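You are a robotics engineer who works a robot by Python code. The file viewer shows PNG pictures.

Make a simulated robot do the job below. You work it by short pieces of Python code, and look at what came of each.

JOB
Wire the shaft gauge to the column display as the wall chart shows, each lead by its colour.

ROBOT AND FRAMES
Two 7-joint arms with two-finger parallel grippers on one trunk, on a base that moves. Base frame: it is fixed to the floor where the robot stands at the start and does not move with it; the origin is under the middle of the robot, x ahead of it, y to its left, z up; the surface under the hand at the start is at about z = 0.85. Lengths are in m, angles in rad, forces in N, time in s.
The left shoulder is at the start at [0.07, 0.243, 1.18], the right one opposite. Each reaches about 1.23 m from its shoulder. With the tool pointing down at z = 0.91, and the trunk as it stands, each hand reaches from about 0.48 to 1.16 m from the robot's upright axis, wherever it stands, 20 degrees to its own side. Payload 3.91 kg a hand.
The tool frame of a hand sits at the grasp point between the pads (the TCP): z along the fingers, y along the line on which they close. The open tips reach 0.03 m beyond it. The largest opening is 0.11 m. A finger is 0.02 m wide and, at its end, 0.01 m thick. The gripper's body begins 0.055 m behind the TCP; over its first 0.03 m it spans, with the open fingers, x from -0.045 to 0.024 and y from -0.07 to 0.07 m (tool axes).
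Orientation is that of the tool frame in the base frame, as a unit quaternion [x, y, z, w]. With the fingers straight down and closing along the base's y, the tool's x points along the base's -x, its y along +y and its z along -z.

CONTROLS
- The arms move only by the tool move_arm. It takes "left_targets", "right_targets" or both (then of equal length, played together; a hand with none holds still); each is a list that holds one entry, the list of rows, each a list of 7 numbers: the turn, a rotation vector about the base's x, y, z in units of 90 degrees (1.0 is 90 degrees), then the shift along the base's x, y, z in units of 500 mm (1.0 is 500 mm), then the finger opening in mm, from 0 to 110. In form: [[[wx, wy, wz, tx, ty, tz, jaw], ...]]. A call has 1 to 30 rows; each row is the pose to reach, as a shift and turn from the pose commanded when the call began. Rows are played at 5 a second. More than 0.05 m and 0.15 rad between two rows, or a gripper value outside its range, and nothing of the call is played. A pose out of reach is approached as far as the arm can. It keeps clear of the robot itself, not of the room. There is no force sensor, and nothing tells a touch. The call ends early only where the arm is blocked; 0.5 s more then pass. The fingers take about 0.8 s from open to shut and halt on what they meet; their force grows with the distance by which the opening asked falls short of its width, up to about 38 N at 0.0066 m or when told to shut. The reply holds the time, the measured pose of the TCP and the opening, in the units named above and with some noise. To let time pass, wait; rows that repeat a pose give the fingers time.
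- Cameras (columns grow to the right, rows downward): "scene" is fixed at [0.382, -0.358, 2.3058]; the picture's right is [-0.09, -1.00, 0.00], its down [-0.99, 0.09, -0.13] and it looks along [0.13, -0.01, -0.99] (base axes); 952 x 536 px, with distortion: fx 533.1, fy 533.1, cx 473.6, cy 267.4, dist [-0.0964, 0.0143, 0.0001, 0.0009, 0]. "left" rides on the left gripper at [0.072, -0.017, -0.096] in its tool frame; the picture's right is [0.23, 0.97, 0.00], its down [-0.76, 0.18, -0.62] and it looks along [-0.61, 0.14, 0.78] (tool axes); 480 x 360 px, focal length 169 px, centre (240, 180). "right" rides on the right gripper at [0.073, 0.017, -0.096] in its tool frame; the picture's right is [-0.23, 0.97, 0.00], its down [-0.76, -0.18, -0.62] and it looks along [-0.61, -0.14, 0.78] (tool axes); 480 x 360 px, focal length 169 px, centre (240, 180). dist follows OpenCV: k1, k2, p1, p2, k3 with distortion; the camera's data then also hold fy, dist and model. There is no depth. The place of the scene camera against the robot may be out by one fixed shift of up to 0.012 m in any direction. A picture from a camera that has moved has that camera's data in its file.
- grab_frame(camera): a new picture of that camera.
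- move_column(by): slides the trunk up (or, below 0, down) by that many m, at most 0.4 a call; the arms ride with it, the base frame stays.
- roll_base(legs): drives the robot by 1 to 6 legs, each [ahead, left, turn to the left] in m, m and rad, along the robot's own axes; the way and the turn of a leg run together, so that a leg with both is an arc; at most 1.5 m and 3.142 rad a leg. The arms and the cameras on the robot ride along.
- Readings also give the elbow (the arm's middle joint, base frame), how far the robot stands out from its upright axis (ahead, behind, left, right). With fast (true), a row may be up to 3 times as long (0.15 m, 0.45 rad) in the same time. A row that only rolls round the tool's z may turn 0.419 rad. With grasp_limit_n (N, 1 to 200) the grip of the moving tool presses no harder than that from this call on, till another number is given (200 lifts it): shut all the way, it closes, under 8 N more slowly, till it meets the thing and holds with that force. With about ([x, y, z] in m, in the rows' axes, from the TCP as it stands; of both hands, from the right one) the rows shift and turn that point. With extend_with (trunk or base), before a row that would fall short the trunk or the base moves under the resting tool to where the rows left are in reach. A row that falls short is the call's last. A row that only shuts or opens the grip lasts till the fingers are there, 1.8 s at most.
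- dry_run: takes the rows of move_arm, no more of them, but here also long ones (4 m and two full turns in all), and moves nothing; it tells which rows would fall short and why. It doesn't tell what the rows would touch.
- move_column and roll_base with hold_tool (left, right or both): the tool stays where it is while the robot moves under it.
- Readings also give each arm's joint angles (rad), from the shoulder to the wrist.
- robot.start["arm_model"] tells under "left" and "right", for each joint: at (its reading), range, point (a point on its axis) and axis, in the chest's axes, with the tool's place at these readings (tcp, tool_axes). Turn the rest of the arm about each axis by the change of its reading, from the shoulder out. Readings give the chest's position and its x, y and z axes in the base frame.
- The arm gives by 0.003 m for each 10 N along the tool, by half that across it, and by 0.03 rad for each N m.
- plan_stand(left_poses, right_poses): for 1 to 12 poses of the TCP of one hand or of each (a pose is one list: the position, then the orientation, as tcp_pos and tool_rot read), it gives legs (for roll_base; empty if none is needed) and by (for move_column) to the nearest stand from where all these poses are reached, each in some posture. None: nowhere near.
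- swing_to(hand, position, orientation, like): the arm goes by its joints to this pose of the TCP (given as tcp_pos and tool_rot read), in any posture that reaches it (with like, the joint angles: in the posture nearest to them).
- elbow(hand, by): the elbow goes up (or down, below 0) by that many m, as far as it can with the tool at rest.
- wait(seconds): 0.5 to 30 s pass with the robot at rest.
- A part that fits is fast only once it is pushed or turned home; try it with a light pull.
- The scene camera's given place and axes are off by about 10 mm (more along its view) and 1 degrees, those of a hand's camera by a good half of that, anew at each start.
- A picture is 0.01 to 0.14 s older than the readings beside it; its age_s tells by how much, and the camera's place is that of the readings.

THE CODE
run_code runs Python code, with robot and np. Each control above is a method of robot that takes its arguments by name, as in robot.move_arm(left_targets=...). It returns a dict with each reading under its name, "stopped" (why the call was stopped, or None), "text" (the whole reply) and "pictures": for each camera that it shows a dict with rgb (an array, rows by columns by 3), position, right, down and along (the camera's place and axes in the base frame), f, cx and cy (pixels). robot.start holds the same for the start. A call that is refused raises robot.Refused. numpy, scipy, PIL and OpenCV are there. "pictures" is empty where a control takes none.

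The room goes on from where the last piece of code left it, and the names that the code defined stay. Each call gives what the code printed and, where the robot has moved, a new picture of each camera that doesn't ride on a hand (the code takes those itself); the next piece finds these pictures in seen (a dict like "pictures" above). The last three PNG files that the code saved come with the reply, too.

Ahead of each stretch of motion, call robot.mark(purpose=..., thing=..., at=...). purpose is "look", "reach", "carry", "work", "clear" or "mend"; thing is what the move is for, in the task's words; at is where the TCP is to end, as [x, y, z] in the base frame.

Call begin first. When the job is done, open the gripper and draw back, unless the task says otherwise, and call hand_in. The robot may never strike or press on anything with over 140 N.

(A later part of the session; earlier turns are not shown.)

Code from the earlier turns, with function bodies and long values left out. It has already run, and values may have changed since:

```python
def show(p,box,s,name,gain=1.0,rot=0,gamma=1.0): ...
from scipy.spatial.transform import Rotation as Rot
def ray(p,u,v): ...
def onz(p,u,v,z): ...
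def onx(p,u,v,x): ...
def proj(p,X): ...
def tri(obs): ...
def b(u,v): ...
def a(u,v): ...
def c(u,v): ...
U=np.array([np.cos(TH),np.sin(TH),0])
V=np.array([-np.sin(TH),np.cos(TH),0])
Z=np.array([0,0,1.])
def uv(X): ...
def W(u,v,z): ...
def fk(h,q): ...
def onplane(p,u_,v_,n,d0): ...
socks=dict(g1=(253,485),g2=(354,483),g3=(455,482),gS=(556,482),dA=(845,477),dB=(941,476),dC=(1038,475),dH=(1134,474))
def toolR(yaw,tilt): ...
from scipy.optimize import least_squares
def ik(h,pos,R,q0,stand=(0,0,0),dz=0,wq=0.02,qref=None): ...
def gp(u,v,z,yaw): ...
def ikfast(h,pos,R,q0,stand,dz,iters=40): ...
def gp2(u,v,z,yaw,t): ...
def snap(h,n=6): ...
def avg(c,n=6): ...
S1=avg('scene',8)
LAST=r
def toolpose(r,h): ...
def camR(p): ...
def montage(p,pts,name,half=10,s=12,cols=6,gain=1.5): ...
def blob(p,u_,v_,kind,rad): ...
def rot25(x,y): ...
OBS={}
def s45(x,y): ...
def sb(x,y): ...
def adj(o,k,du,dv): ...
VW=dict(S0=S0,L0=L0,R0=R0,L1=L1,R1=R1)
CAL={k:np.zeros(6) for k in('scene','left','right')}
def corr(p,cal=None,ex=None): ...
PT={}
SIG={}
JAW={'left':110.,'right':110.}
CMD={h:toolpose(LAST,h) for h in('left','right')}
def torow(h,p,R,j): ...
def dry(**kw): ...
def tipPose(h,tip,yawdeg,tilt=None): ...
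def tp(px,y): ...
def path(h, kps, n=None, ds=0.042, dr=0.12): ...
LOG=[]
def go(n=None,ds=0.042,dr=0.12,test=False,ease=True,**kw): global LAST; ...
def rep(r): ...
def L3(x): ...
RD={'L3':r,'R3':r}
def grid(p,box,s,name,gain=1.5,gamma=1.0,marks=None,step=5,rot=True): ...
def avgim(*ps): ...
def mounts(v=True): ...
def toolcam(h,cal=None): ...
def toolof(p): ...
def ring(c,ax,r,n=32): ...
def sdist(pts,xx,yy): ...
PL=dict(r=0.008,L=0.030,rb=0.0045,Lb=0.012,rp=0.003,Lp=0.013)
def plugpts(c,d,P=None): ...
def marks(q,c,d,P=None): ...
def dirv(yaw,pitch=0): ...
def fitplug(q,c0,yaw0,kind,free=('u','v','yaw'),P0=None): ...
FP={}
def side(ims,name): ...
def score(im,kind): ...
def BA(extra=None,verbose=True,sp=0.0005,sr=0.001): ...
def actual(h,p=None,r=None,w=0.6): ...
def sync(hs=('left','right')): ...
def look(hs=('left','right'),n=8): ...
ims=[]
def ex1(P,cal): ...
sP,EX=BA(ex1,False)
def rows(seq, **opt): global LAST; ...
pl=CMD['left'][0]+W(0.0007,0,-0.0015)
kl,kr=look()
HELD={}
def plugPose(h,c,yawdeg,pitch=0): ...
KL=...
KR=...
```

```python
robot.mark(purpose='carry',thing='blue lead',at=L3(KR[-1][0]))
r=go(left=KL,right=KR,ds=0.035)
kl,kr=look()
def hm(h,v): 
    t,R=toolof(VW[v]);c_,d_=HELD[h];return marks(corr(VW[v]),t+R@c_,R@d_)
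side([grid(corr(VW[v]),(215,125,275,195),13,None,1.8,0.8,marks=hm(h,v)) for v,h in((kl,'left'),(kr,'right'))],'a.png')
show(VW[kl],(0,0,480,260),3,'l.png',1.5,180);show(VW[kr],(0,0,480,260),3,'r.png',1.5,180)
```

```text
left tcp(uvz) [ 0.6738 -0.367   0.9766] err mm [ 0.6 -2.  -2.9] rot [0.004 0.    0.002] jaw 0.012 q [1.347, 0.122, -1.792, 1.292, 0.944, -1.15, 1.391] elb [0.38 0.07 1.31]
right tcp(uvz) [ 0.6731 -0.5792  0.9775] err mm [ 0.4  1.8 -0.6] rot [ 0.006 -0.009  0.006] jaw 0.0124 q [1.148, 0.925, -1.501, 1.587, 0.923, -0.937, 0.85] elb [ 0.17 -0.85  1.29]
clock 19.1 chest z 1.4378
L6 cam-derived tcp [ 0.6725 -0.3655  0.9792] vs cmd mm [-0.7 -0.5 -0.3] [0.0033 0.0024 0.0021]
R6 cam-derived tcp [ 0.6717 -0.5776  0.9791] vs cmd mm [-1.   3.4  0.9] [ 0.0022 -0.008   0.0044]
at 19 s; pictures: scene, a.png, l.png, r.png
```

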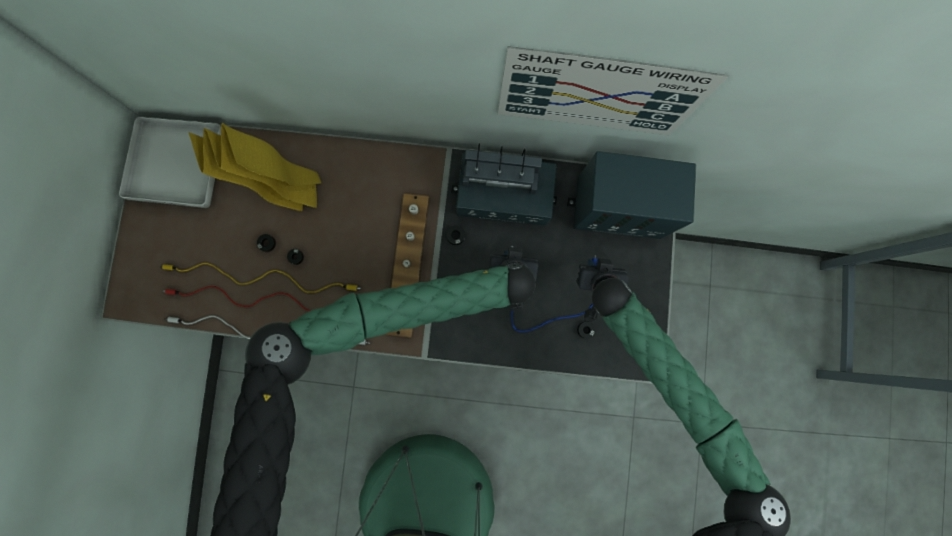

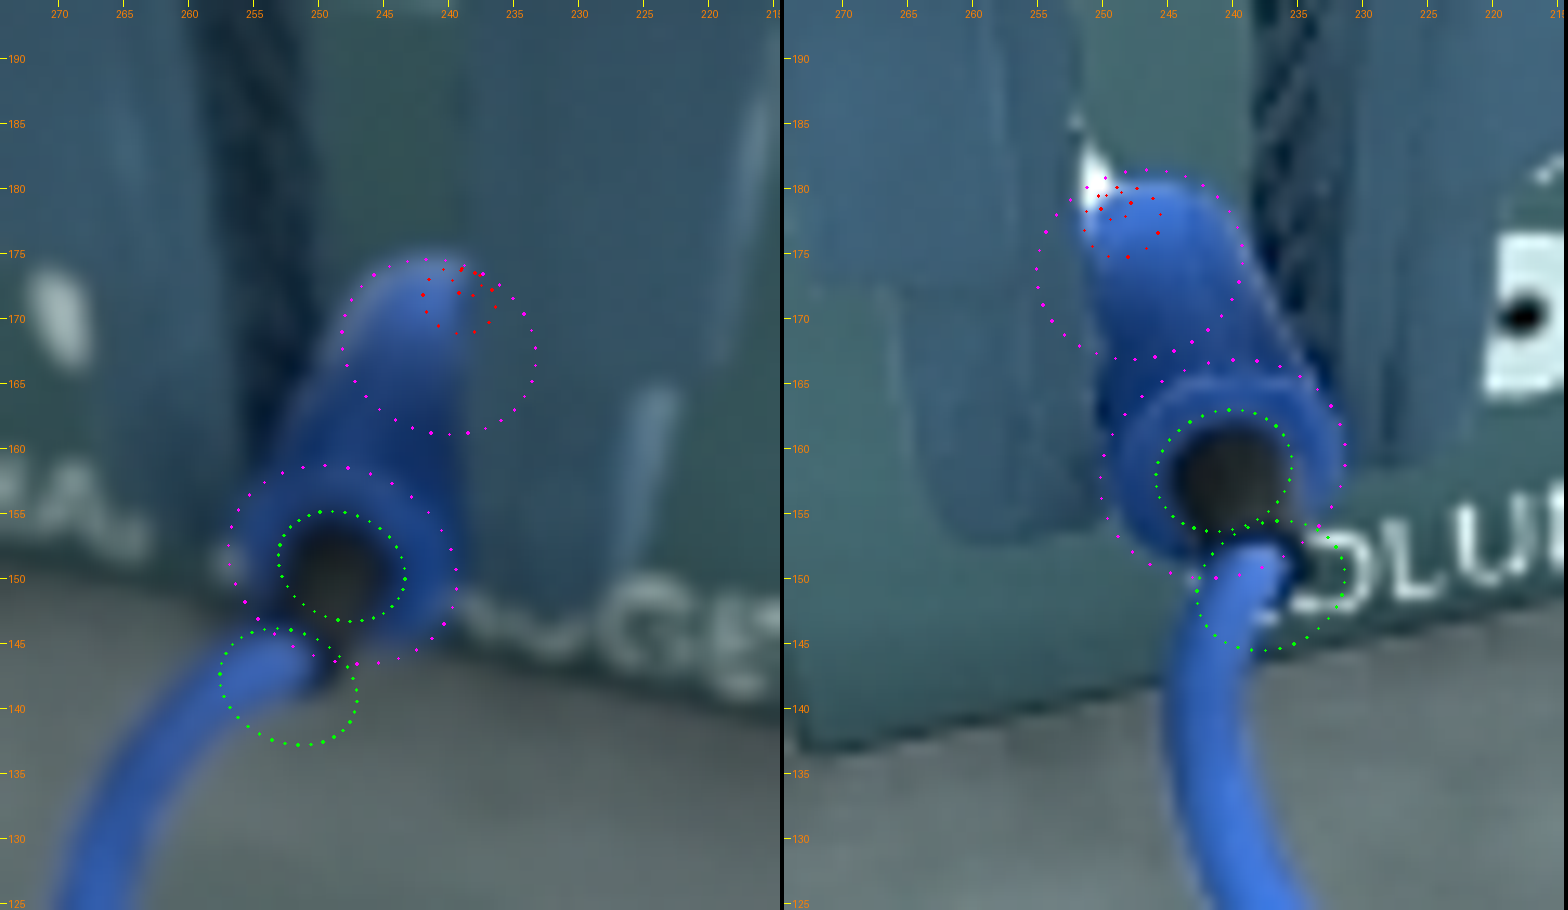

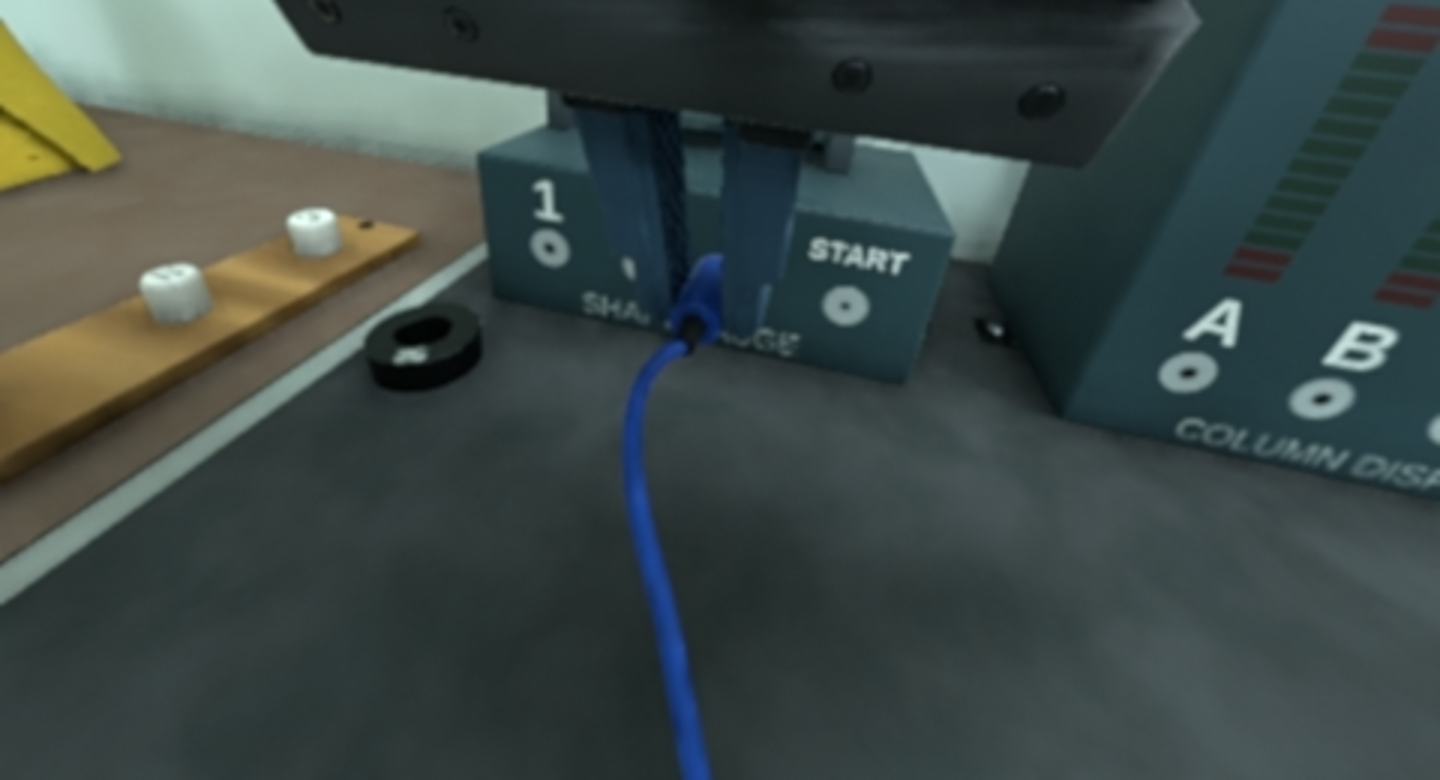

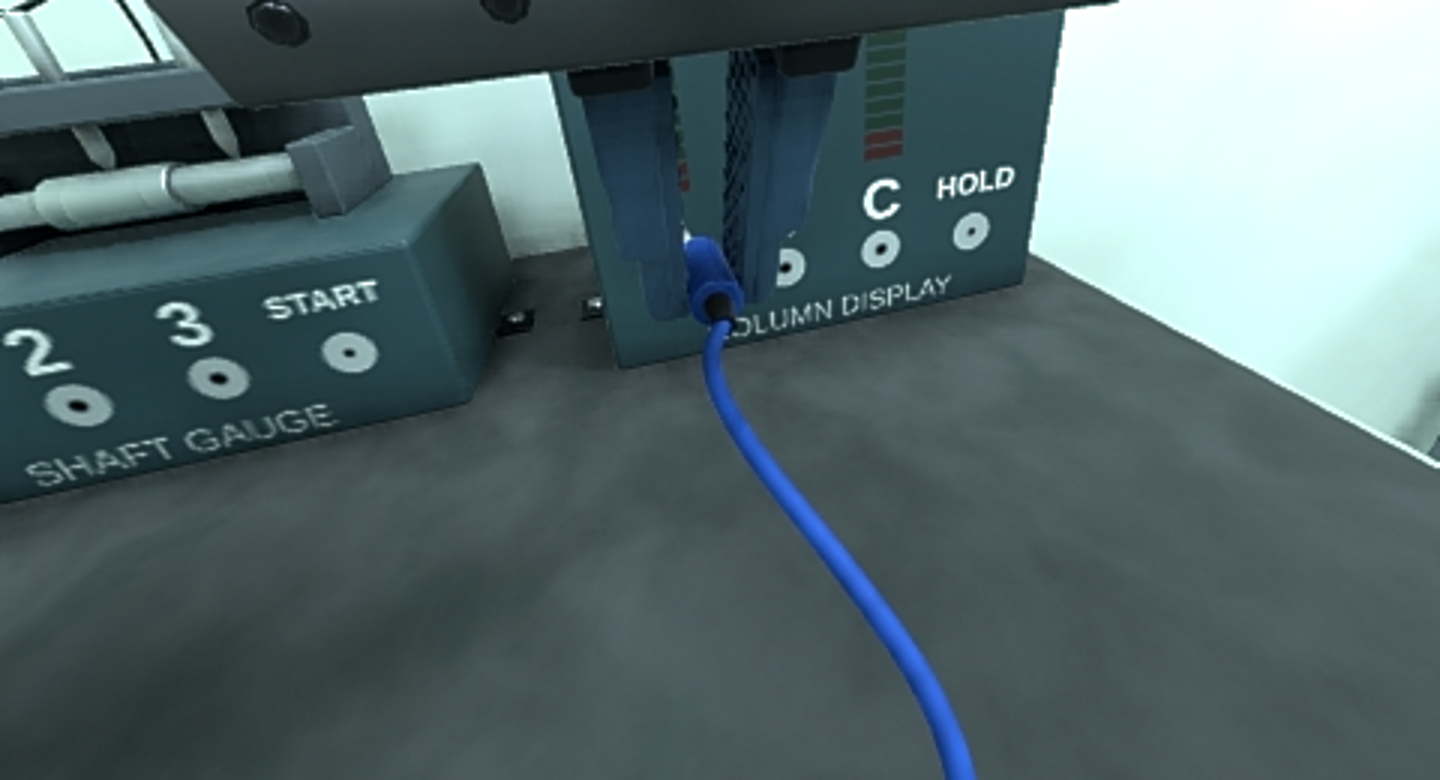

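```python
def fitsock(q,c0,R0_=0.0095,rh=0.0028,mask=None):
    F=q['rgb'].mean(2);sig=1.0 if q['cam']=='left' else 0.55
    pp=proj(q,ring(c0,U,R0_));lo=np.maximum(np.floor(pp.min(0))-5,0).astype(int);hi=np.minimum(np.ceil(pp.max(0))+6,[480,360]).astype(int)
    yy,xx=np.mgrid[lo[1]:hi[1],lo[0]:hi[0]];x=np.array([0,0,R0_,rh,sig*1e-3])
    for it,band in enumerate((3.5,2.2,2.0)):
        c=c0+W(0,x[0],x[1]);s=sdist(proj(q,ring(c,U,x[2])),xx,yy);m=s<band
        if mask is not None: m&=mask(xx,yy)
        X,Y=xx[m],yy[m];f=F[Y,X]
        def res(x):
            c=c0+W(0,x[0],x[1]);a=1/(1+np.exp(1.7*sdist(proj(q,ring(c,U,x[2])),X,Y)/(abs(x[4])*1e3)));b_=1/(1+np.exp(1.7*sdist(proj(q,ring(c,U,abs(x[3])+1e-5)),X,Y)/(abs(x[4])*1e3)))
            A=np.stack([1-a,a-b_],1);k=np.linalg.lstsq(A,f,rcond=None)[0];return A@k-f
        s_=least_squares(res,x,x_scale=0.001,loss='soft_l1',f_scale=8);x=s_.x
    return c0+W(0,x[0],x[1]),x[2],abs(x[3]),np.sqrt(np.mean(s_.fun**2))
PT['g1']=PT['g3']+0.111*V;PT['g2']=PT['g3']+0.0555*V
def addsocks(v,ks):
    q=corr(VW[v]);OBS.setdefault(v,{})
    for k in ks:
        c_,R_,rh,e=fitsock(q,PT[k]);OBS[v][k]=tuple(proj(q,c_));print(v,k,uv(c_),'d mm',np.round(uv(c_-PT[k])*1e3,1),'R %.4f hole %.4f rms %.1f'%(R_,rh,e))
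addsocks('L6',['g1','gS','dA','dB']);addsocks('R6',['g2','g3','gS','dC','dH'])
OBS['L6']['hole2']=blob(VW['L6'],480-366/3-.5,260-224/3-.5,'k',3)
for k in socks: SIG[k]=0.25
OBS['R3'].pop('tFR',None)
sP,EX=BA(ex1,True)
for k in list(socks)+['bL','bR','dFL']: print(k,uv(PT[k]),sP[k])
print(EX)
```

```text
L6 g1 [ 0.7928 -0.2541  0.8954] d mm [-0.   0.2  4.1] R 0.0116 hole 0.0022 rms 2.0
L6 gS [ 0.7928 -0.419   0.8952] d mm [0.  2.1 3.9] R 0.0116 hole 0.0012 rms 2.4
L6 dA [ 0.7928 -0.578   0.8952] d mm [-0.   2.9  3.9] R 0.0114 hole 0.0026 rms 3.2
L6 dB [ 0.7929 -0.6328  0.895 ] d mm [0.  2.7 3.7] R 0.0112 hole 0.0025 rms 3.0
R6 g2 [ 0.7928 -0.308   0.8929] d mm [0.  1.8 1.6] R 0.0113 hole 0.0031 rms 5.3
R6 g3 [ 0.7928 -0.3631  0.8931] d mm [-0.   2.2  1.8] R 0.0113 hole 0.0031 rms 4.6
R6 gS [ 0.7928 -0.4186  0.8932] d mm [0.  2.6 1.9] R 0.0113 hole 0.0020 rms 5.4
R6 dC [ 0.7931 -0.6891  0.8937] d mm [-0.   1.3  2.4] R 0.0113 hole 0.0031 rms 5.6
R6 dH [ 0.793  -0.744   0.8939] d mm [-0.   0.9  2.6] R 0.0113 hole 0.0020 rms 5.4
L1 yL(-0.1,-0.0) yR(0.0,0.0) rR(-0.1,-0.1) hole1(0.0,0.0) hole2(0.2,-0.1) bolt1(-0.0,0.3) g3(0.1,0.0) gS(0.1,-0.1) dA(-0.0,0.1) dB(-0.1,0.1) gTR(0.2,0.5) gFR(-0.1,-0.1) dFL(0.3,-0.3) dBTL(0.0,0.0)
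R1 bL(-0.5,0.1) bR(-0.2,-0.3) hole2(0.1,-0.0) dA(0.0,0.1) dB(0.1,-0.1) dC(0.2,0.0) dH(0.2,0.1) gS(0.5,-0.0) tFR(0.1,-0.0) dFL(0.0,-0.0) dFR(-0.7,0.2) gFR(0.3,-0.1)
R0 g1(0.0,0.1) g2(-0.0,-0.1) g3(-0.0,-0.1) gS(0.1,0.1) dA(0.3,-0.0) dB(-0.1,-0.1) dC(-0.1,0.1) dH(-0.3,0.1) yR(0.1,-0.1) bolt3(-0.1,-0.1) gFR(0.2,0.3) dFL(-0.0,-0.1) dFR(0.5,0.1) gTR(-0.4,-0.3) gTL(0.2,-0.2) dTL(-0.2,-0.2) dTR(-0.0,-0.0) dBTR(0.1,0.1)
L0 yL(0.1,0.0) rL(-0.0,0.0) hole2(-0.1,0.1) bolt1(-0.0,0.1)
S0 yL(0.0,0.1) yR(-0.2,0.1) rL(0.0,0.1) rR(-0.2,-0.1) wL(0.0,-0.0) wR(0.0,-0.0) bL(0.0,-0.0) bR(-0.1,0.0) hole1(0.1,-0.1) hole2(0.2,-0.1) bolt1(0.0,0.5) bolt3(-0.1,-0.1) tFR(0.1,0.0) dFL(0.3,-0.2) dFR(-0.0,0.3) gFR(0.2,0.2) gTR(-0.1,0.2) gTL(0.3,-0.2) dTL(-0.2,-0.4) dTR(-0.0,-0.1) dBTL(0.0,0.0) dBTR(0.1,0.1)
L3 bL(0.2,0.1) hole1(0.1,0.0) yR(-0.1,-0.5)
R3 bR(0.1,-0.1)
L4 bL(-0.1,0.3)
R4 bR(0.0,0.1)
L6 g1(0.0,-0.1) gS(-0.1,-0.1) dA(-0.1,-0.1) dB(0.1,-0.0) hole2(0.0,-0.1)
R6 g2(0.0,0.1) g3(-0.0,0.0) gS(-0.1,0.0) dC(-0.0,-0.1) dH(0.1,-0.1)
left [[-0.5, -0.0], [-0.3, -0.3], [-0.0, 0.0], [-0.0, -0.4], [-0.3, -0.4], [2.8, 1.9], [-0.3, 0.0], [-0.0, -0.0]] [[-0.7, 0.2], [-0.4, 0.2], [0.8, -0.4], [-0.1, 0.2], [1.2, -0.3]]
right [[0.0, 0.2], [0.0, 0.1], [-0.3, 0.1], [-0.3, 0.1], [0.1, 0.3], [-0.6, -0.8], [1.1, -0.0], [-0.2, -0.1]] [[-0.6, 0.5], [0.3, -0.0], [0.2, -0.5], [0.3, -0.1], [0.4, 0.0], [-0.0, -0.3], [-0.2, 0.2]]
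scene [ 0.0017 -0.0164  0.017  -0.0022  0.021   0.0081] +- [0.0042 0.0074 0.002  0.0052 0.0028 0.0012]
left [-0.0051  0.0002 -0.0054 -0.0012  0.0017 -0.0014] +- [0.0003 0.0008 0.0007 0.0018 0.0015 0.001 ]
right [-0.001  -0.0056  0.0036  0.0064 -0.0116 -0.005 ] +- [0.0002 0.0008 0.0007 0.0017 0.0012 0.001 ]
g1 [ 0.792  -0.2549  0.894 ] [0.0009 0.0006 0.0011]
g2 [ 0.7921 -0.3098  0.8938] [0.0008 0.0006 0.0011]
g3 [ 0.7918 -0.3648  0.894 ] [0.0007 0.0005 0.0011]
gS [ 0.7918 -0.42    0.894 ] [0.0007 0.0004 0.0011]
dA [ 0.7922 -0.5797  0.8939] [0.0007 0.0007 0.0011]
dB [ 0.7921 -0.6343  0.8939] [0.0007 0.0008 0.0011]
dC [ 0.7925 -0.689   0.8939] [0.0009 0.0008 0.0011]
dH [ 0.7924 -0.7437  0.8939] [0.0009 0.001  0.0011]
bL [ 0.4362 -0.1874  0.8584] [0.0005 0.0007 0.0011]
bR [ 0.4322 -0.7095  0.8588] [0.0005 0.0007 0.0011]
dFL [ 0.7933 -0.5405  0.852 ] [0.0012 0.0012 0.0014]
{'L1': array([ 0.0001,  0.0002,  0.0003, -0.0004,  0.    , -0.0008]), 'R1': array([ 0.0003, -0.0001,  0.0002, -0.0006,  0.0004, -0.0007]), 'R0': array([-0.0002, -0.0001, -0.0006,  0.0004, -0.0006, -0.0004]), 'L0': array([-0.0001,  0.0003,  0.    , -0.0005, -0.    , -0.0002]), 'L3': array([ 0.0007, -0.0001,  0.0001,  0.0004,  0.0003,  0.0006]), 'R3': array([ 0.0003, -0.0003, -0.0002,  0.0003,  0.0002,  0.0001]), 'L4': array([-0.0003,  0.0012,  0.0001, -0.0005, -0.0002, -0.    ]), 'R4': array([ 0.0001,  0.0004,  0.    , -0.0002,  0.    ,  0.    ]), 'L6': array([-0.0002, -0.0011, -0.0003,  0.0009, -0.0003,  0.    ]), 'R6': array([-0.0003, -0.    ,  0.0005,  0.0001, -0.0004,  0.0007])}
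at 19 s; pictures: none, as the robot has not moved
```

```python
PL.update(r=0.0069,L=0.028,rb=0.0035)
ZP=0.8586
for h,v,k,yw in(('left','L5','bL',90),('right','R5','bR',-90)):
    t,R=toolof(VW[v]);t4,_=toolof(VW[v[0]+'4']);tr,_=toolpose(RD[v],h)
    q=corr(VW[v]);c_=PT[k].copy();c_[2]=ZP
    print(h,R.T@(c_-t),HELD[h][0])
    d_=R.T@dirv(np.radians(yw));d_[1]=0
    c1=R.T@(c_-t);c1[1]=0;HELD[h]=((c1+HELD[h][0])/2,d_/np.linalg.norm(d_))
side([grid(corr(VW[v]),(225,135,265,190),19,None,1.8,0.8,marks=hm(h,v)) for v,h in(('L6','left'),('R6','right'))],'a.png')
```

```text
left [-0.     -0.0002  0.0264] [0.0001 0.     0.0272]
right [0.0003 0.0006 0.0256] [-0.      0.      0.0262]
at 19 s; pictures: a.png
```

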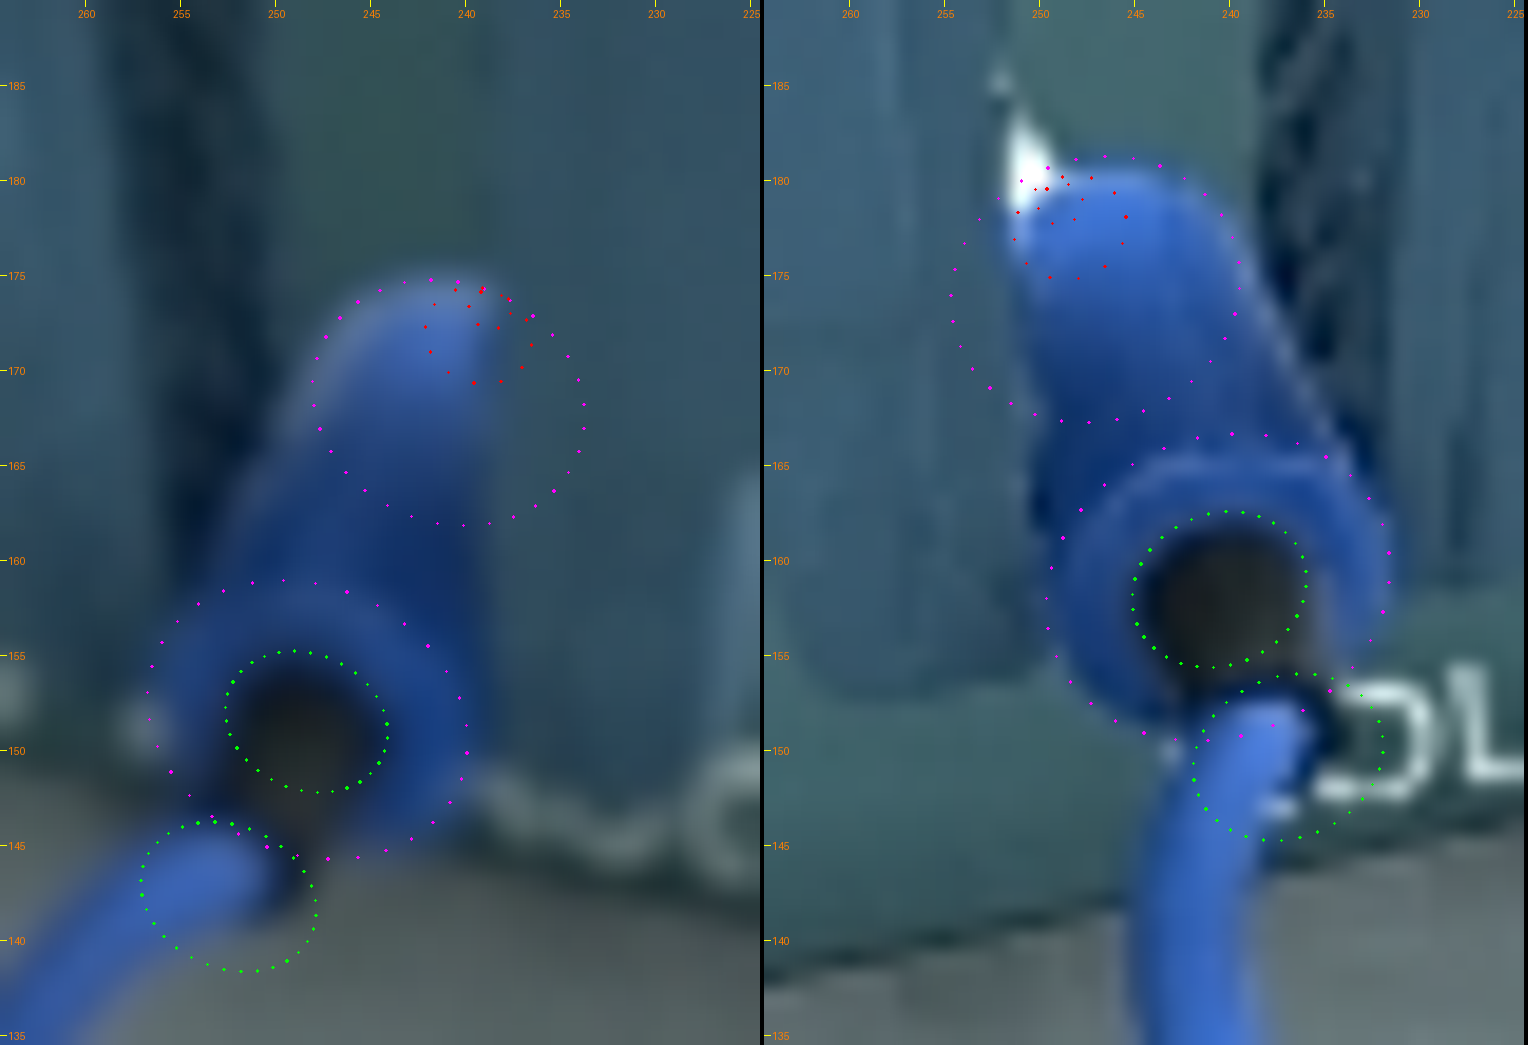

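```python
HELD['right']=(np.array([0.0003,-0.0003,0.0262]),HELD['right'][1]);HELD['left']=(np.array([0.0001,-0.0003,0.0268]),HELD['left'][1])
def pnp(v,ks):
    p=VW[v]
    def f(e):
        q=corr(p,None,e);return np.r_[((proj(q,np.array([PT[k] for k in ks])).reshape(-1,2)-np.array([OBS[v][k] for k in ks]))/0.2).ravel(),e/([.001]*3+[.002]*3)]
    s=least_squares(f,np.zeros(6),x_scale=1e-3);return s.x,s.fun[:-6]*0.2
def toolex(v,e):
    q=corr(VW[v],None,e);c0=toolcam(VW[v]['cam']);Rt=camR(q)@camR(c0).T;return q['position']-Rt@c0['position'],Rt
def plugnow(v,e):
    h=VW[v]['cam'];t,R=toolex(v,e);return t+R@HELD[h][0],R@HELD[h][1]
for h,v in(('left','L6'),('right','R6')): CMD[h]=toolex(v,EX[v])
TG=dict(left='g3',right='dA')
OFF=PL['L']/2+PL['Lp']
K={h:[plugPose(h,PT[TG[h]]-(OFF+0.03)*U+0.012*Z,0)+(0,),plugPose(h,PT[TG[h]]-(OFF+0.008)*U,0)+(0,)] for h in TG}
robot.mark(purpose='carry',thing='blue lead',at=L3(K['right'][-1][0]))
r=go(ds=0.022,**K)
kl,kr=look()
def sm(q): return [(proj(q,ring(PT[k],U,0.0113)),(255,0,0)) for k in socks]
for v,n in((kl,'l.png'),(kr,'r.png')): grid(corr(VW[v]),(0,100,480,260),3,n,1.5,marks=sm(corr(VW[v])),step=20)
side([grid(corr(VW[v]),(215,135,275,205),13,None,1.6,0.9,marks=hm(h,v)+sm(corr(VW[v]))) for v,h in((kl,'left'),(kr,'right'))],'a.png')
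```

```text
left tcp(uvz) [ 0.7508 -0.363   0.9192] err mm [3.1 1.5 1.1] rot [-0.003 -0.001 -0.006] jaw 0.012 q [1.272, 0.017, -1.784, 0.955, 0.986, -1.002, 1.197] elb [0.37 0.01 1.28]
right tcp(uvz) [ 0.7485 -0.581   0.916 ] err mm [ 0.8 -1.6 -1.2] rot [0.001 0.003 0.004] jaw 0.0124 q [1.133, 0.766, -1.518, 1.285, 0.99, -0.84, 0.717] elb [ 0.23 -0.79  1.27]
clock 20.8 chest z 1.4408
L7 cam-derived tcp [ 0.7489 -0.3633  0.919 ] vs cmd mm [1.2 1.3 0.8] [-0.0022 -0.0004 -0.0075]
R7 cam-derived tcp [ 0.7494 -0.5806  0.9158] vs cmd mm [ 1.7 -1.2 -1.5] [-0.0005  0.0027  0.005 ]
at 21 s; pictures: scene, l.png, r.png, a.png
```

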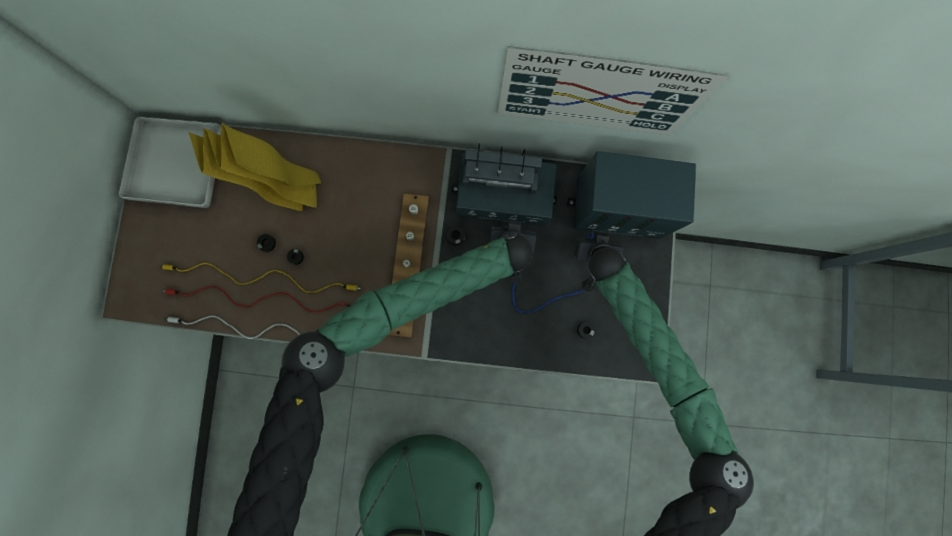

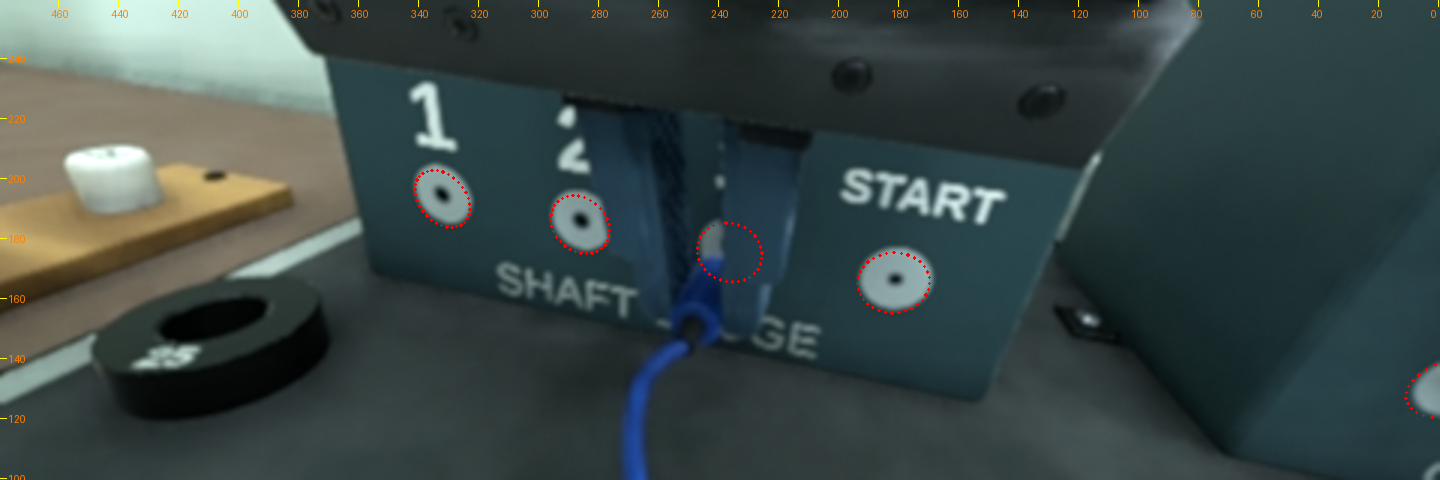

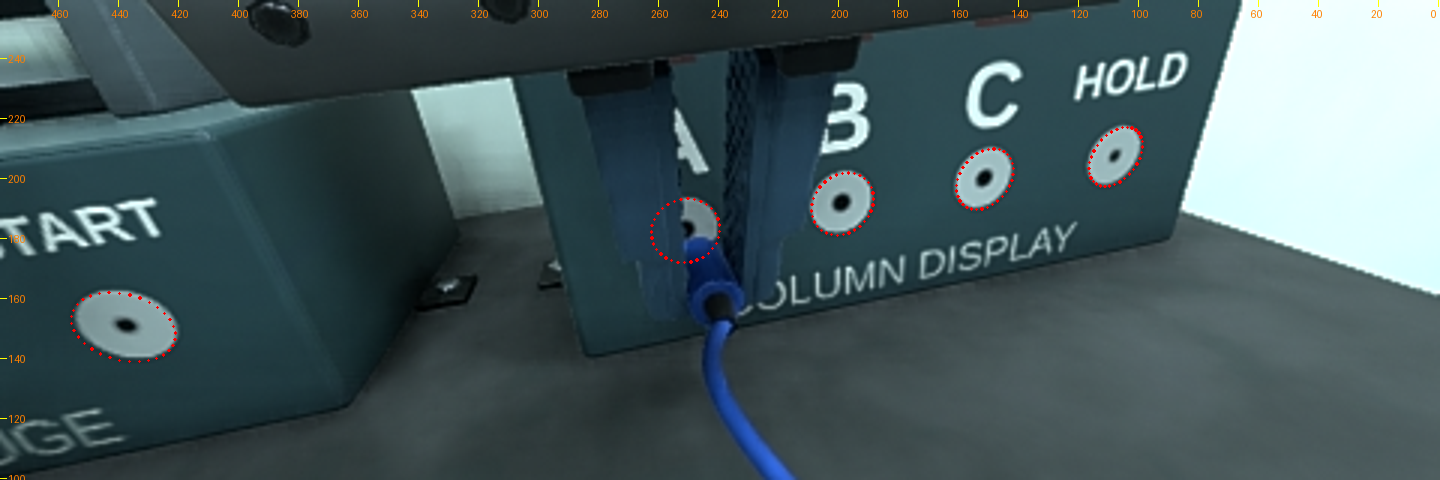

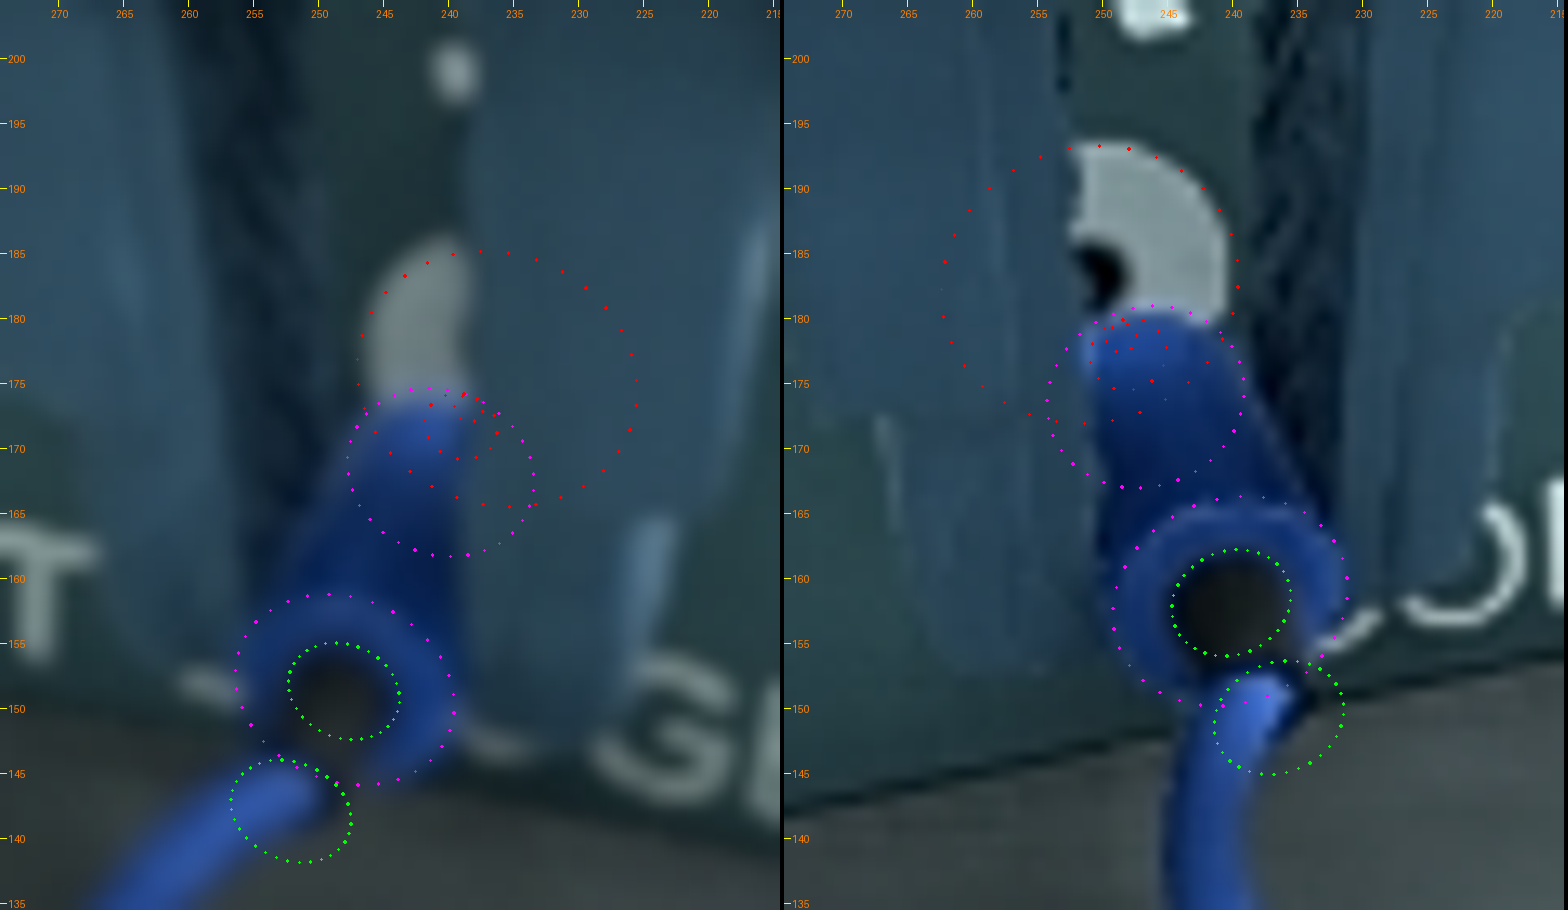

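```python
def held2cam():
    o={}
    for h in HELD:
        q=toolcam(h);R=camR(q);o[h]=(R.T@(HELD[h][0]-q['position']),R.T@HELD[h][1])
    return o
def cam2held(o):
    for h in o:
        q=toolcam(h);R=camR(q);HELD[h]=(R@o[h][0]+q['position'],R@o[h][1])
def addsocks(v,ks,R0_=0.0113):
    q=corr(VW[v]);OBS.setdefault(v,{})
    for k in ks:
        c_,R_,rh,e=fitsock(q,PT[k],R0_);OBS[v][k]=tuple(proj(q,c_));print(v,k,'d mm',np.round(uv(c_-PT[k])*1e3,1),'R %.4f hole %.4f rms %.1f'%(R_,rh,e))
addsocks('L7',['g1','g2','gS']);addsocks('R7',['gS','dB','dC','dH'])
HC=held2cam();mounts(False)
def ex2(P,cal):
    r=ex1(P,cal)
    for a_,b_,c_ in(('g1','g2','g3'),('g2','g3','gS'),('dA','dB','dC'),('dB','dC','dH')): r+=list((P[a_]+P[c_]-2*P[b_])/0.0002)
    return r
sP,EX=BA(ex2,False,sp=0.0007,sr=0.0012);cam2held(HC);print(CAL,HELD)
for k in list(socks)+['bL','bR']: print(k,uv(PT[k]),sP[k])
for v in('L4','R4','L6','R6','L7','R7'): print(v,EX[v])
def offs(v,e,k):
    c_,d_=plugnow(v,e);tip=c_+OFF*d_
    print(v,k,'pin tip - socket (u,v,z) mm',np.round(uv(tip-PT[k])*1e3,2),'dir',np.round(uv(d_),3));return tip,d_
offs('L7',EX['L7'],'g3');offs('R7',EX['R7'],'dA')
for v,ks in(('L7',['g1','g2','gS']),('R7',['gS','dB','dC','dH'])):
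    e,res=pnp(v,ks);print(np.round(res,2));offs(v,e,TG[VW[v]['cam']])
```

```text
L7 g1 d mm [-0.  -0.6  2.1] R 0.0116 hole 0.0026 rms 3.2
L7 g2 d mm [-0.  -0.4  1.9] R 0.0113 hole 0.0026 rms 8.1
L7 gS d mm [-0.  -0.5  1.8] R 0.0114 hole 0.0017 rms 3.4
R7 gS d mm [-0.  -1.2  0.8] R 0.0111 hole 0.0022 rms 6.8
R7 dB d mm [-0.   0.5  0.9] R 0.0111 hole 0.0032 rms 6.0
R7 dC d mm [0.  0.7 0.7] R 0.0111 hole 0.0031 rms 5.6
R7 dH d mm [-0.   1.   0.8] R 0.0111 hole 0.0020 rms 5.1
{'scene': array([ 0.0013, -0.0143,  0.0174, -0.0005,  0.0215,  0.0086]), 'left': array([-0.0053,  0.0001, -0.0055, -0.0019,  0.0011, -0.0014]), 'right': array([-0.0013, -0.0057,  0.0033,  0.0053, -0.0111, -0.0041])} {'left': (array([ 0.0002, -0.0003,  0.0265]), array([-0.9001, -0.0005,  0.4356])), 'right': (array([ 0.0004, -0.0003,  0.0259]), array([-0.8842,  0.    ,  0.467 ]))}
g1 [ 0.7924 -0.2551  0.8946] [0.0008 0.0005 0.0011]
g2 [ 0.7922 -0.3102  0.8946] [0.0007 0.0004 0.0011]
g3 [ 0.792  -0.3653  0.8946] [0.0006 0.0004 0.0011]
gS [ 0.7919 -0.4205  0.8947] [0.0006 0.0004 0.0011]
dA [ 0.7921 -0.5798  0.8946] [0.0007 0.0006 0.0011]
dB [ 0.7921 -0.6344  0.8946] [0.0007 0.0006 0.0011]
dC [ 0.7921 -0.689   0.8946] [0.0007 0.0007 0.0011]
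dH [ 0.7921 -0.7436  0.8946] [0.0008 0.0009 0.0011]
bL [ 0.4365 -0.1877  0.8592] [0.0005 0.0007 0.0012]
bR [ 0.4323 -0.7091  0.8594] [0.0005 0.0008 0.0012]
L4 [-0.0004  0.0017  0.0001 -0.0005 -0.0002 -0.    ]
R4 [ 0.0003  0.0007  0.     -0.0003  0.0001  0.    ]
L6 [-0.0004 -0.0008 -0.0004  0.0006 -0.0001  0.0001]
R6 [-0.0004  0.0002  0.0008 -0.0001 -0.0004  0.001 ]
L7 [ 0.0004 -0.0009  0.0005  0.0004  0.0002 -0.0002]
R7 [-0.0002 -0.0002 -0.0006  0.0001 -0.     -0.0002]
L7 g3 pin tip - socket (u,v,z) mm [-7.04  1.45 -0.86] dir [ 1.    -0.008  0.001]
R7 dA pin tip - socket (u,v,z) mm [-7.16 -1.12 -2.05] dir [ 1.     0.005 -0.001]
[ 0.03 -0.08 -0.06  0.04  0.05 -0.  ]
L7 g3 pin tip - socket (u,v,z) mm [-6.95  1.48 -0.92] dir [ 1.    -0.007  0.001]
[ 0.01 -0.02  0.02  0.01 -0.05  0.02  0.02 -0.02]
R7 dA pin tip - socket (u,v,z) mm [-7.18 -1.12 -2.05] dir [ 1.     0.005 -0.001]
at 21 s; pictures: none, as the robot has not moved
```

```python
for h,v in(('left','L7'),('right','R7')): CMD[h]=toolex(v,EX[v])
def at(h,gap,dv=0,dz=0): return plugPose(h,PT[TG[h]]-(OFF+gap)*U+W(0,dv,dz),0)+(0,)
robot.mark(purpose='work',thing='blue lead',at=L3(at('right',-0.005)[0]))
r=rows({h:[at(h,g) for g in(0.005,0.003,0.001,-0.001,-0.003,-0.005)] for h in TG})
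def check(sl,sr,name='a.png'):
    kl,kr=look();es={}
    for v,ks in((kl,sl),(kr,sr)):
        q=corr(VW[v]);OBSv={}
        for k in ks:
            c_,R_,rh,e=fitsock(q,PT[k],0.0113);OBSv[k]=tuple(proj(q,c_))
        OBS[v]=OBSv;e,res=pnp(v,ks);es[v]=e;h=VW[v]['cam']
        t,R=toolex(v,e);print(v,'pnp res',np.round(np.abs(res).max(),2),'tool-cmd mm',np.round(uv(t-CMD[h][0])*1e3,2),'rot',np.round(uv(Rot.from_matrix(R@CMD[h][1].T).as_rotvec()),4));offs(v,e,TG[h]);EX[v]=e
    ims=[]
    for v in(kl,kr):
        q=corr(VW[v],None,es[v]);ims.append(grid(q,(215,135,275,205),13,None,1.6,0.9,marks=marks(q,*plugnow(v,es[v]))[:2]+sm(q)))
    side(ims,name);return kl,kr
kl,kr=check(['g1','gS'],['gS','dB','dC','dH'])
```

```text
left tcp(uvz) [ 0.7605 -0.366   0.9221] err mm [-0.7 -1.   3.5] rot [0.    0.005 0.   ] jaw 0.012 q [1.267, -0.005, -1.77, 0.899, 1.004, -1.0, 1.162] elb [0.37 0.   1.27]
right tcp(uvz) [ 0.7596 -0.5806  0.92  ] err mm [-1.2 -1.1  2.4] rot [ 0.001  0.    -0.004] jaw 0.0123 q [1.134, 0.745, -1.511, 1.25, 1.004, -0.841, 0.702] elb [ 0.23 -0.78  1.27]
clock 22.3 chest z 1.4407
L8 cam-derived tcp [ 0.7597 -0.3653  0.9198] vs cmd mm [-1.5 -0.3  1.3] [-0.0025  0.0039  0.0013]
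R8 cam-derived tcp [ 0.7589 -0.5795  0.9185] vs cmd mm [-2.  -0.   0.9] [ 0.0029  0.0021 -0.0031]
L8 pnp res 0.04 tool-cmd mm [-1.99 -0.39  1.5 ] rot [-0.0028  0.0033  0.0012]
L8 g3 pin tip - socket (u,v,z) mm [ 2.93 -0.41  1.39] dir [ 1.     0.001 -0.003]
R8 pnp res 0.05 tool-cmd mm [-2.38  0.32  0.34] rot [ 0.0017  0.003  -0.0021]
R8 dA pin tip - socket (u,v,z) mm [2.54 0.28 0.23] dir [ 1.    -0.002 -0.003]
at 22 s; pictures: scene, a.png
```

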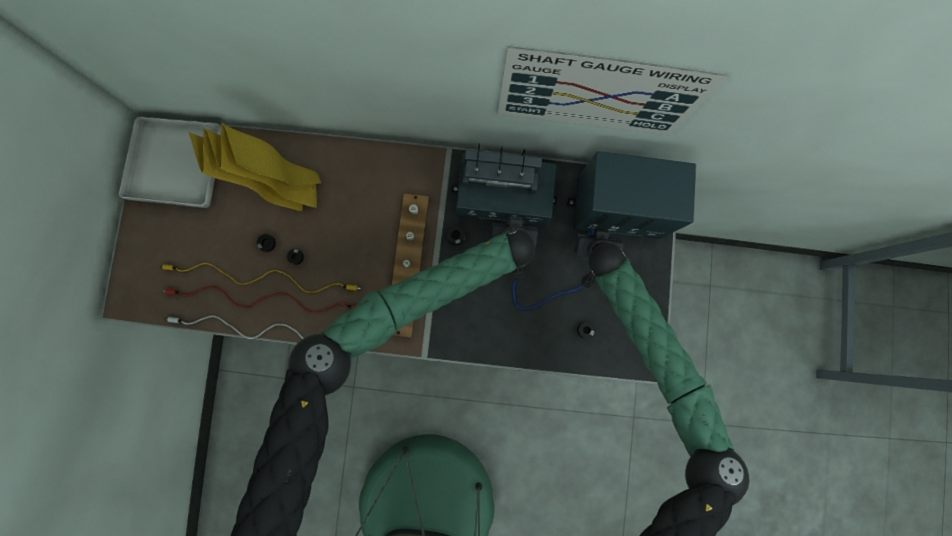

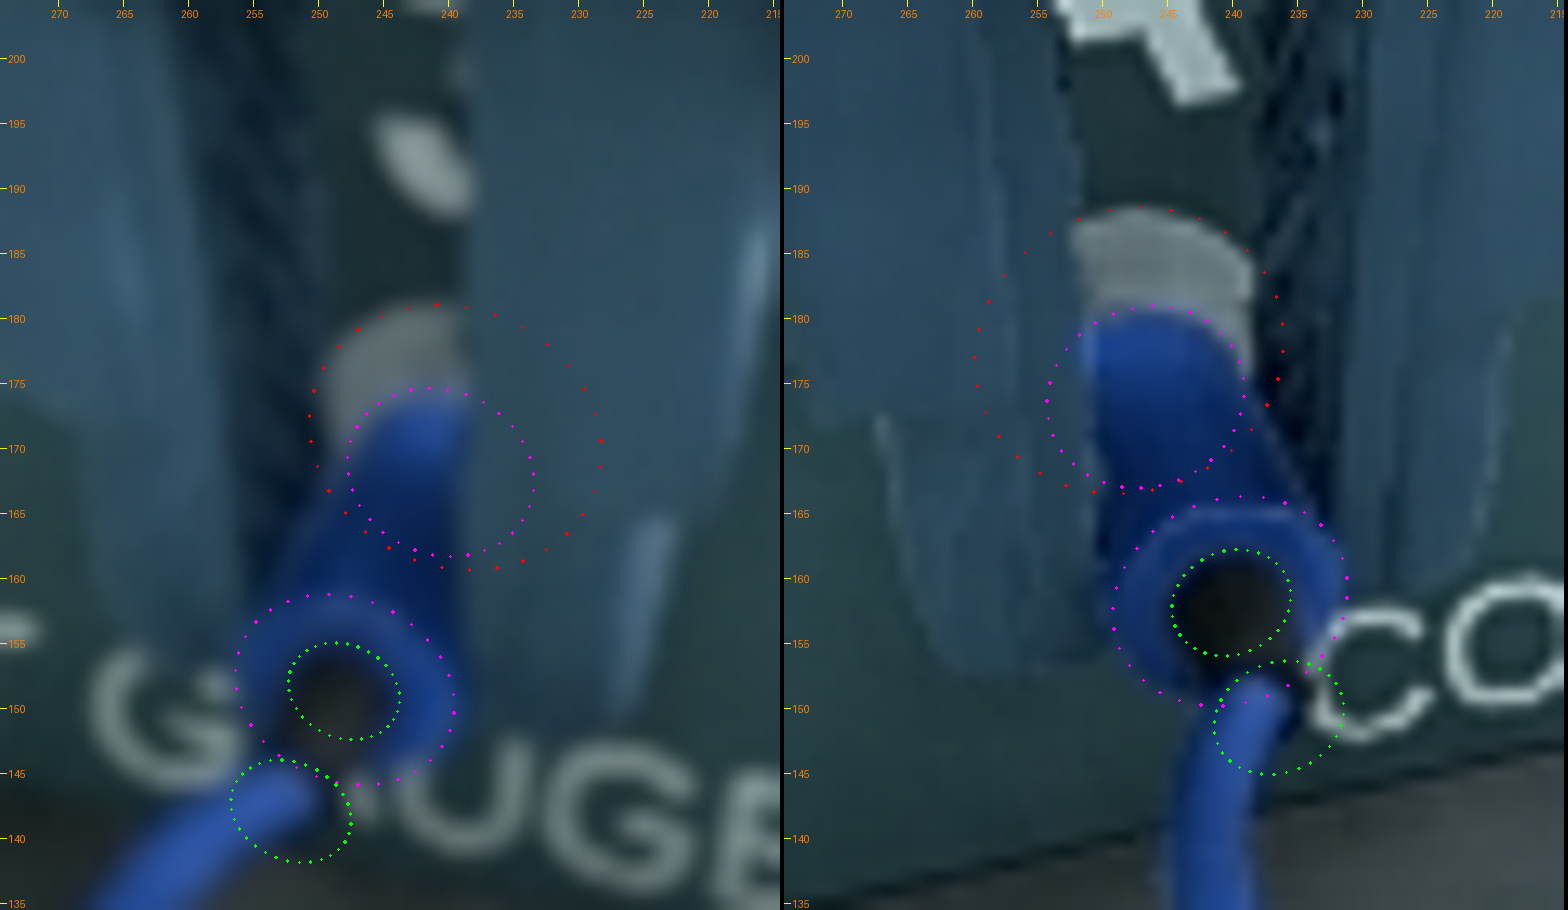

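```python
robot.mark(purpose='work',thing='blue lead',at=L3(at('right',-0.009)[0]))
r=rows(dict(left=[at('left',g,0,-0.001) for g in(-0.007,-0.009)],right=[at('right',g) for g in(-0.007,-0.009)]))
kl,kr=check(['g1','gS'],['gS','dB','dC','dH'])
```

```text
left tcp(uvz) [ 0.7612 -0.3659  0.9195] err mm [-4.  -0.9  1.9] rot [0.004 0.004 0.003] jaw 0.012 q [1.264, -0.016, -1.766, 0.878, 1.007, -1.002, 1.15] elb [ 0.37 -0.    1.27]
right tcp(uvz) [ 0.7615 -0.5802  0.919 ] err mm [-3.4 -0.7  1.4] rot [ 0.001  0.009 -0.004] jaw 0.0123 q [1.136, 0.737, -1.51, 1.232, 1.016, -0.845, 0.688] elb [ 0.24 -0.78  1.26]
clock 23.1 chest z 1.4398
L9 cam-derived tcp [ 0.763  -0.3659  0.9211] vs cmd mm [-2.3 -0.9  3.5] [0.004  0.0013 0.0034]
R9 cam-derived tcp [ 0.7617 -0.5791  0.9181] vs cmd mm [-3.2  0.5  0.4] [ 0.0024  0.0077 -0.0023]
L9 pnp res 0.05 tool-cmd mm [-3.59 -0.74  2.38] rot [0.0032 0.0031 0.004 ]
L9 g3 pin tip - socket (u,v,z) mm [ 5.33 -0.52  1.27] dir [ 1.     0.004 -0.003]
R9 pnp res 0.05 tool-cmd mm [-3.92  0.34  0.55] rot [ 0.001   0.0082 -0.0025]
R9 dA pin tip - socket (u,v,z) mm [4.89 0.27 0.25] dir [ 1.    -0.003 -0.008]
at 23 s; pictures: scene, a.png
```

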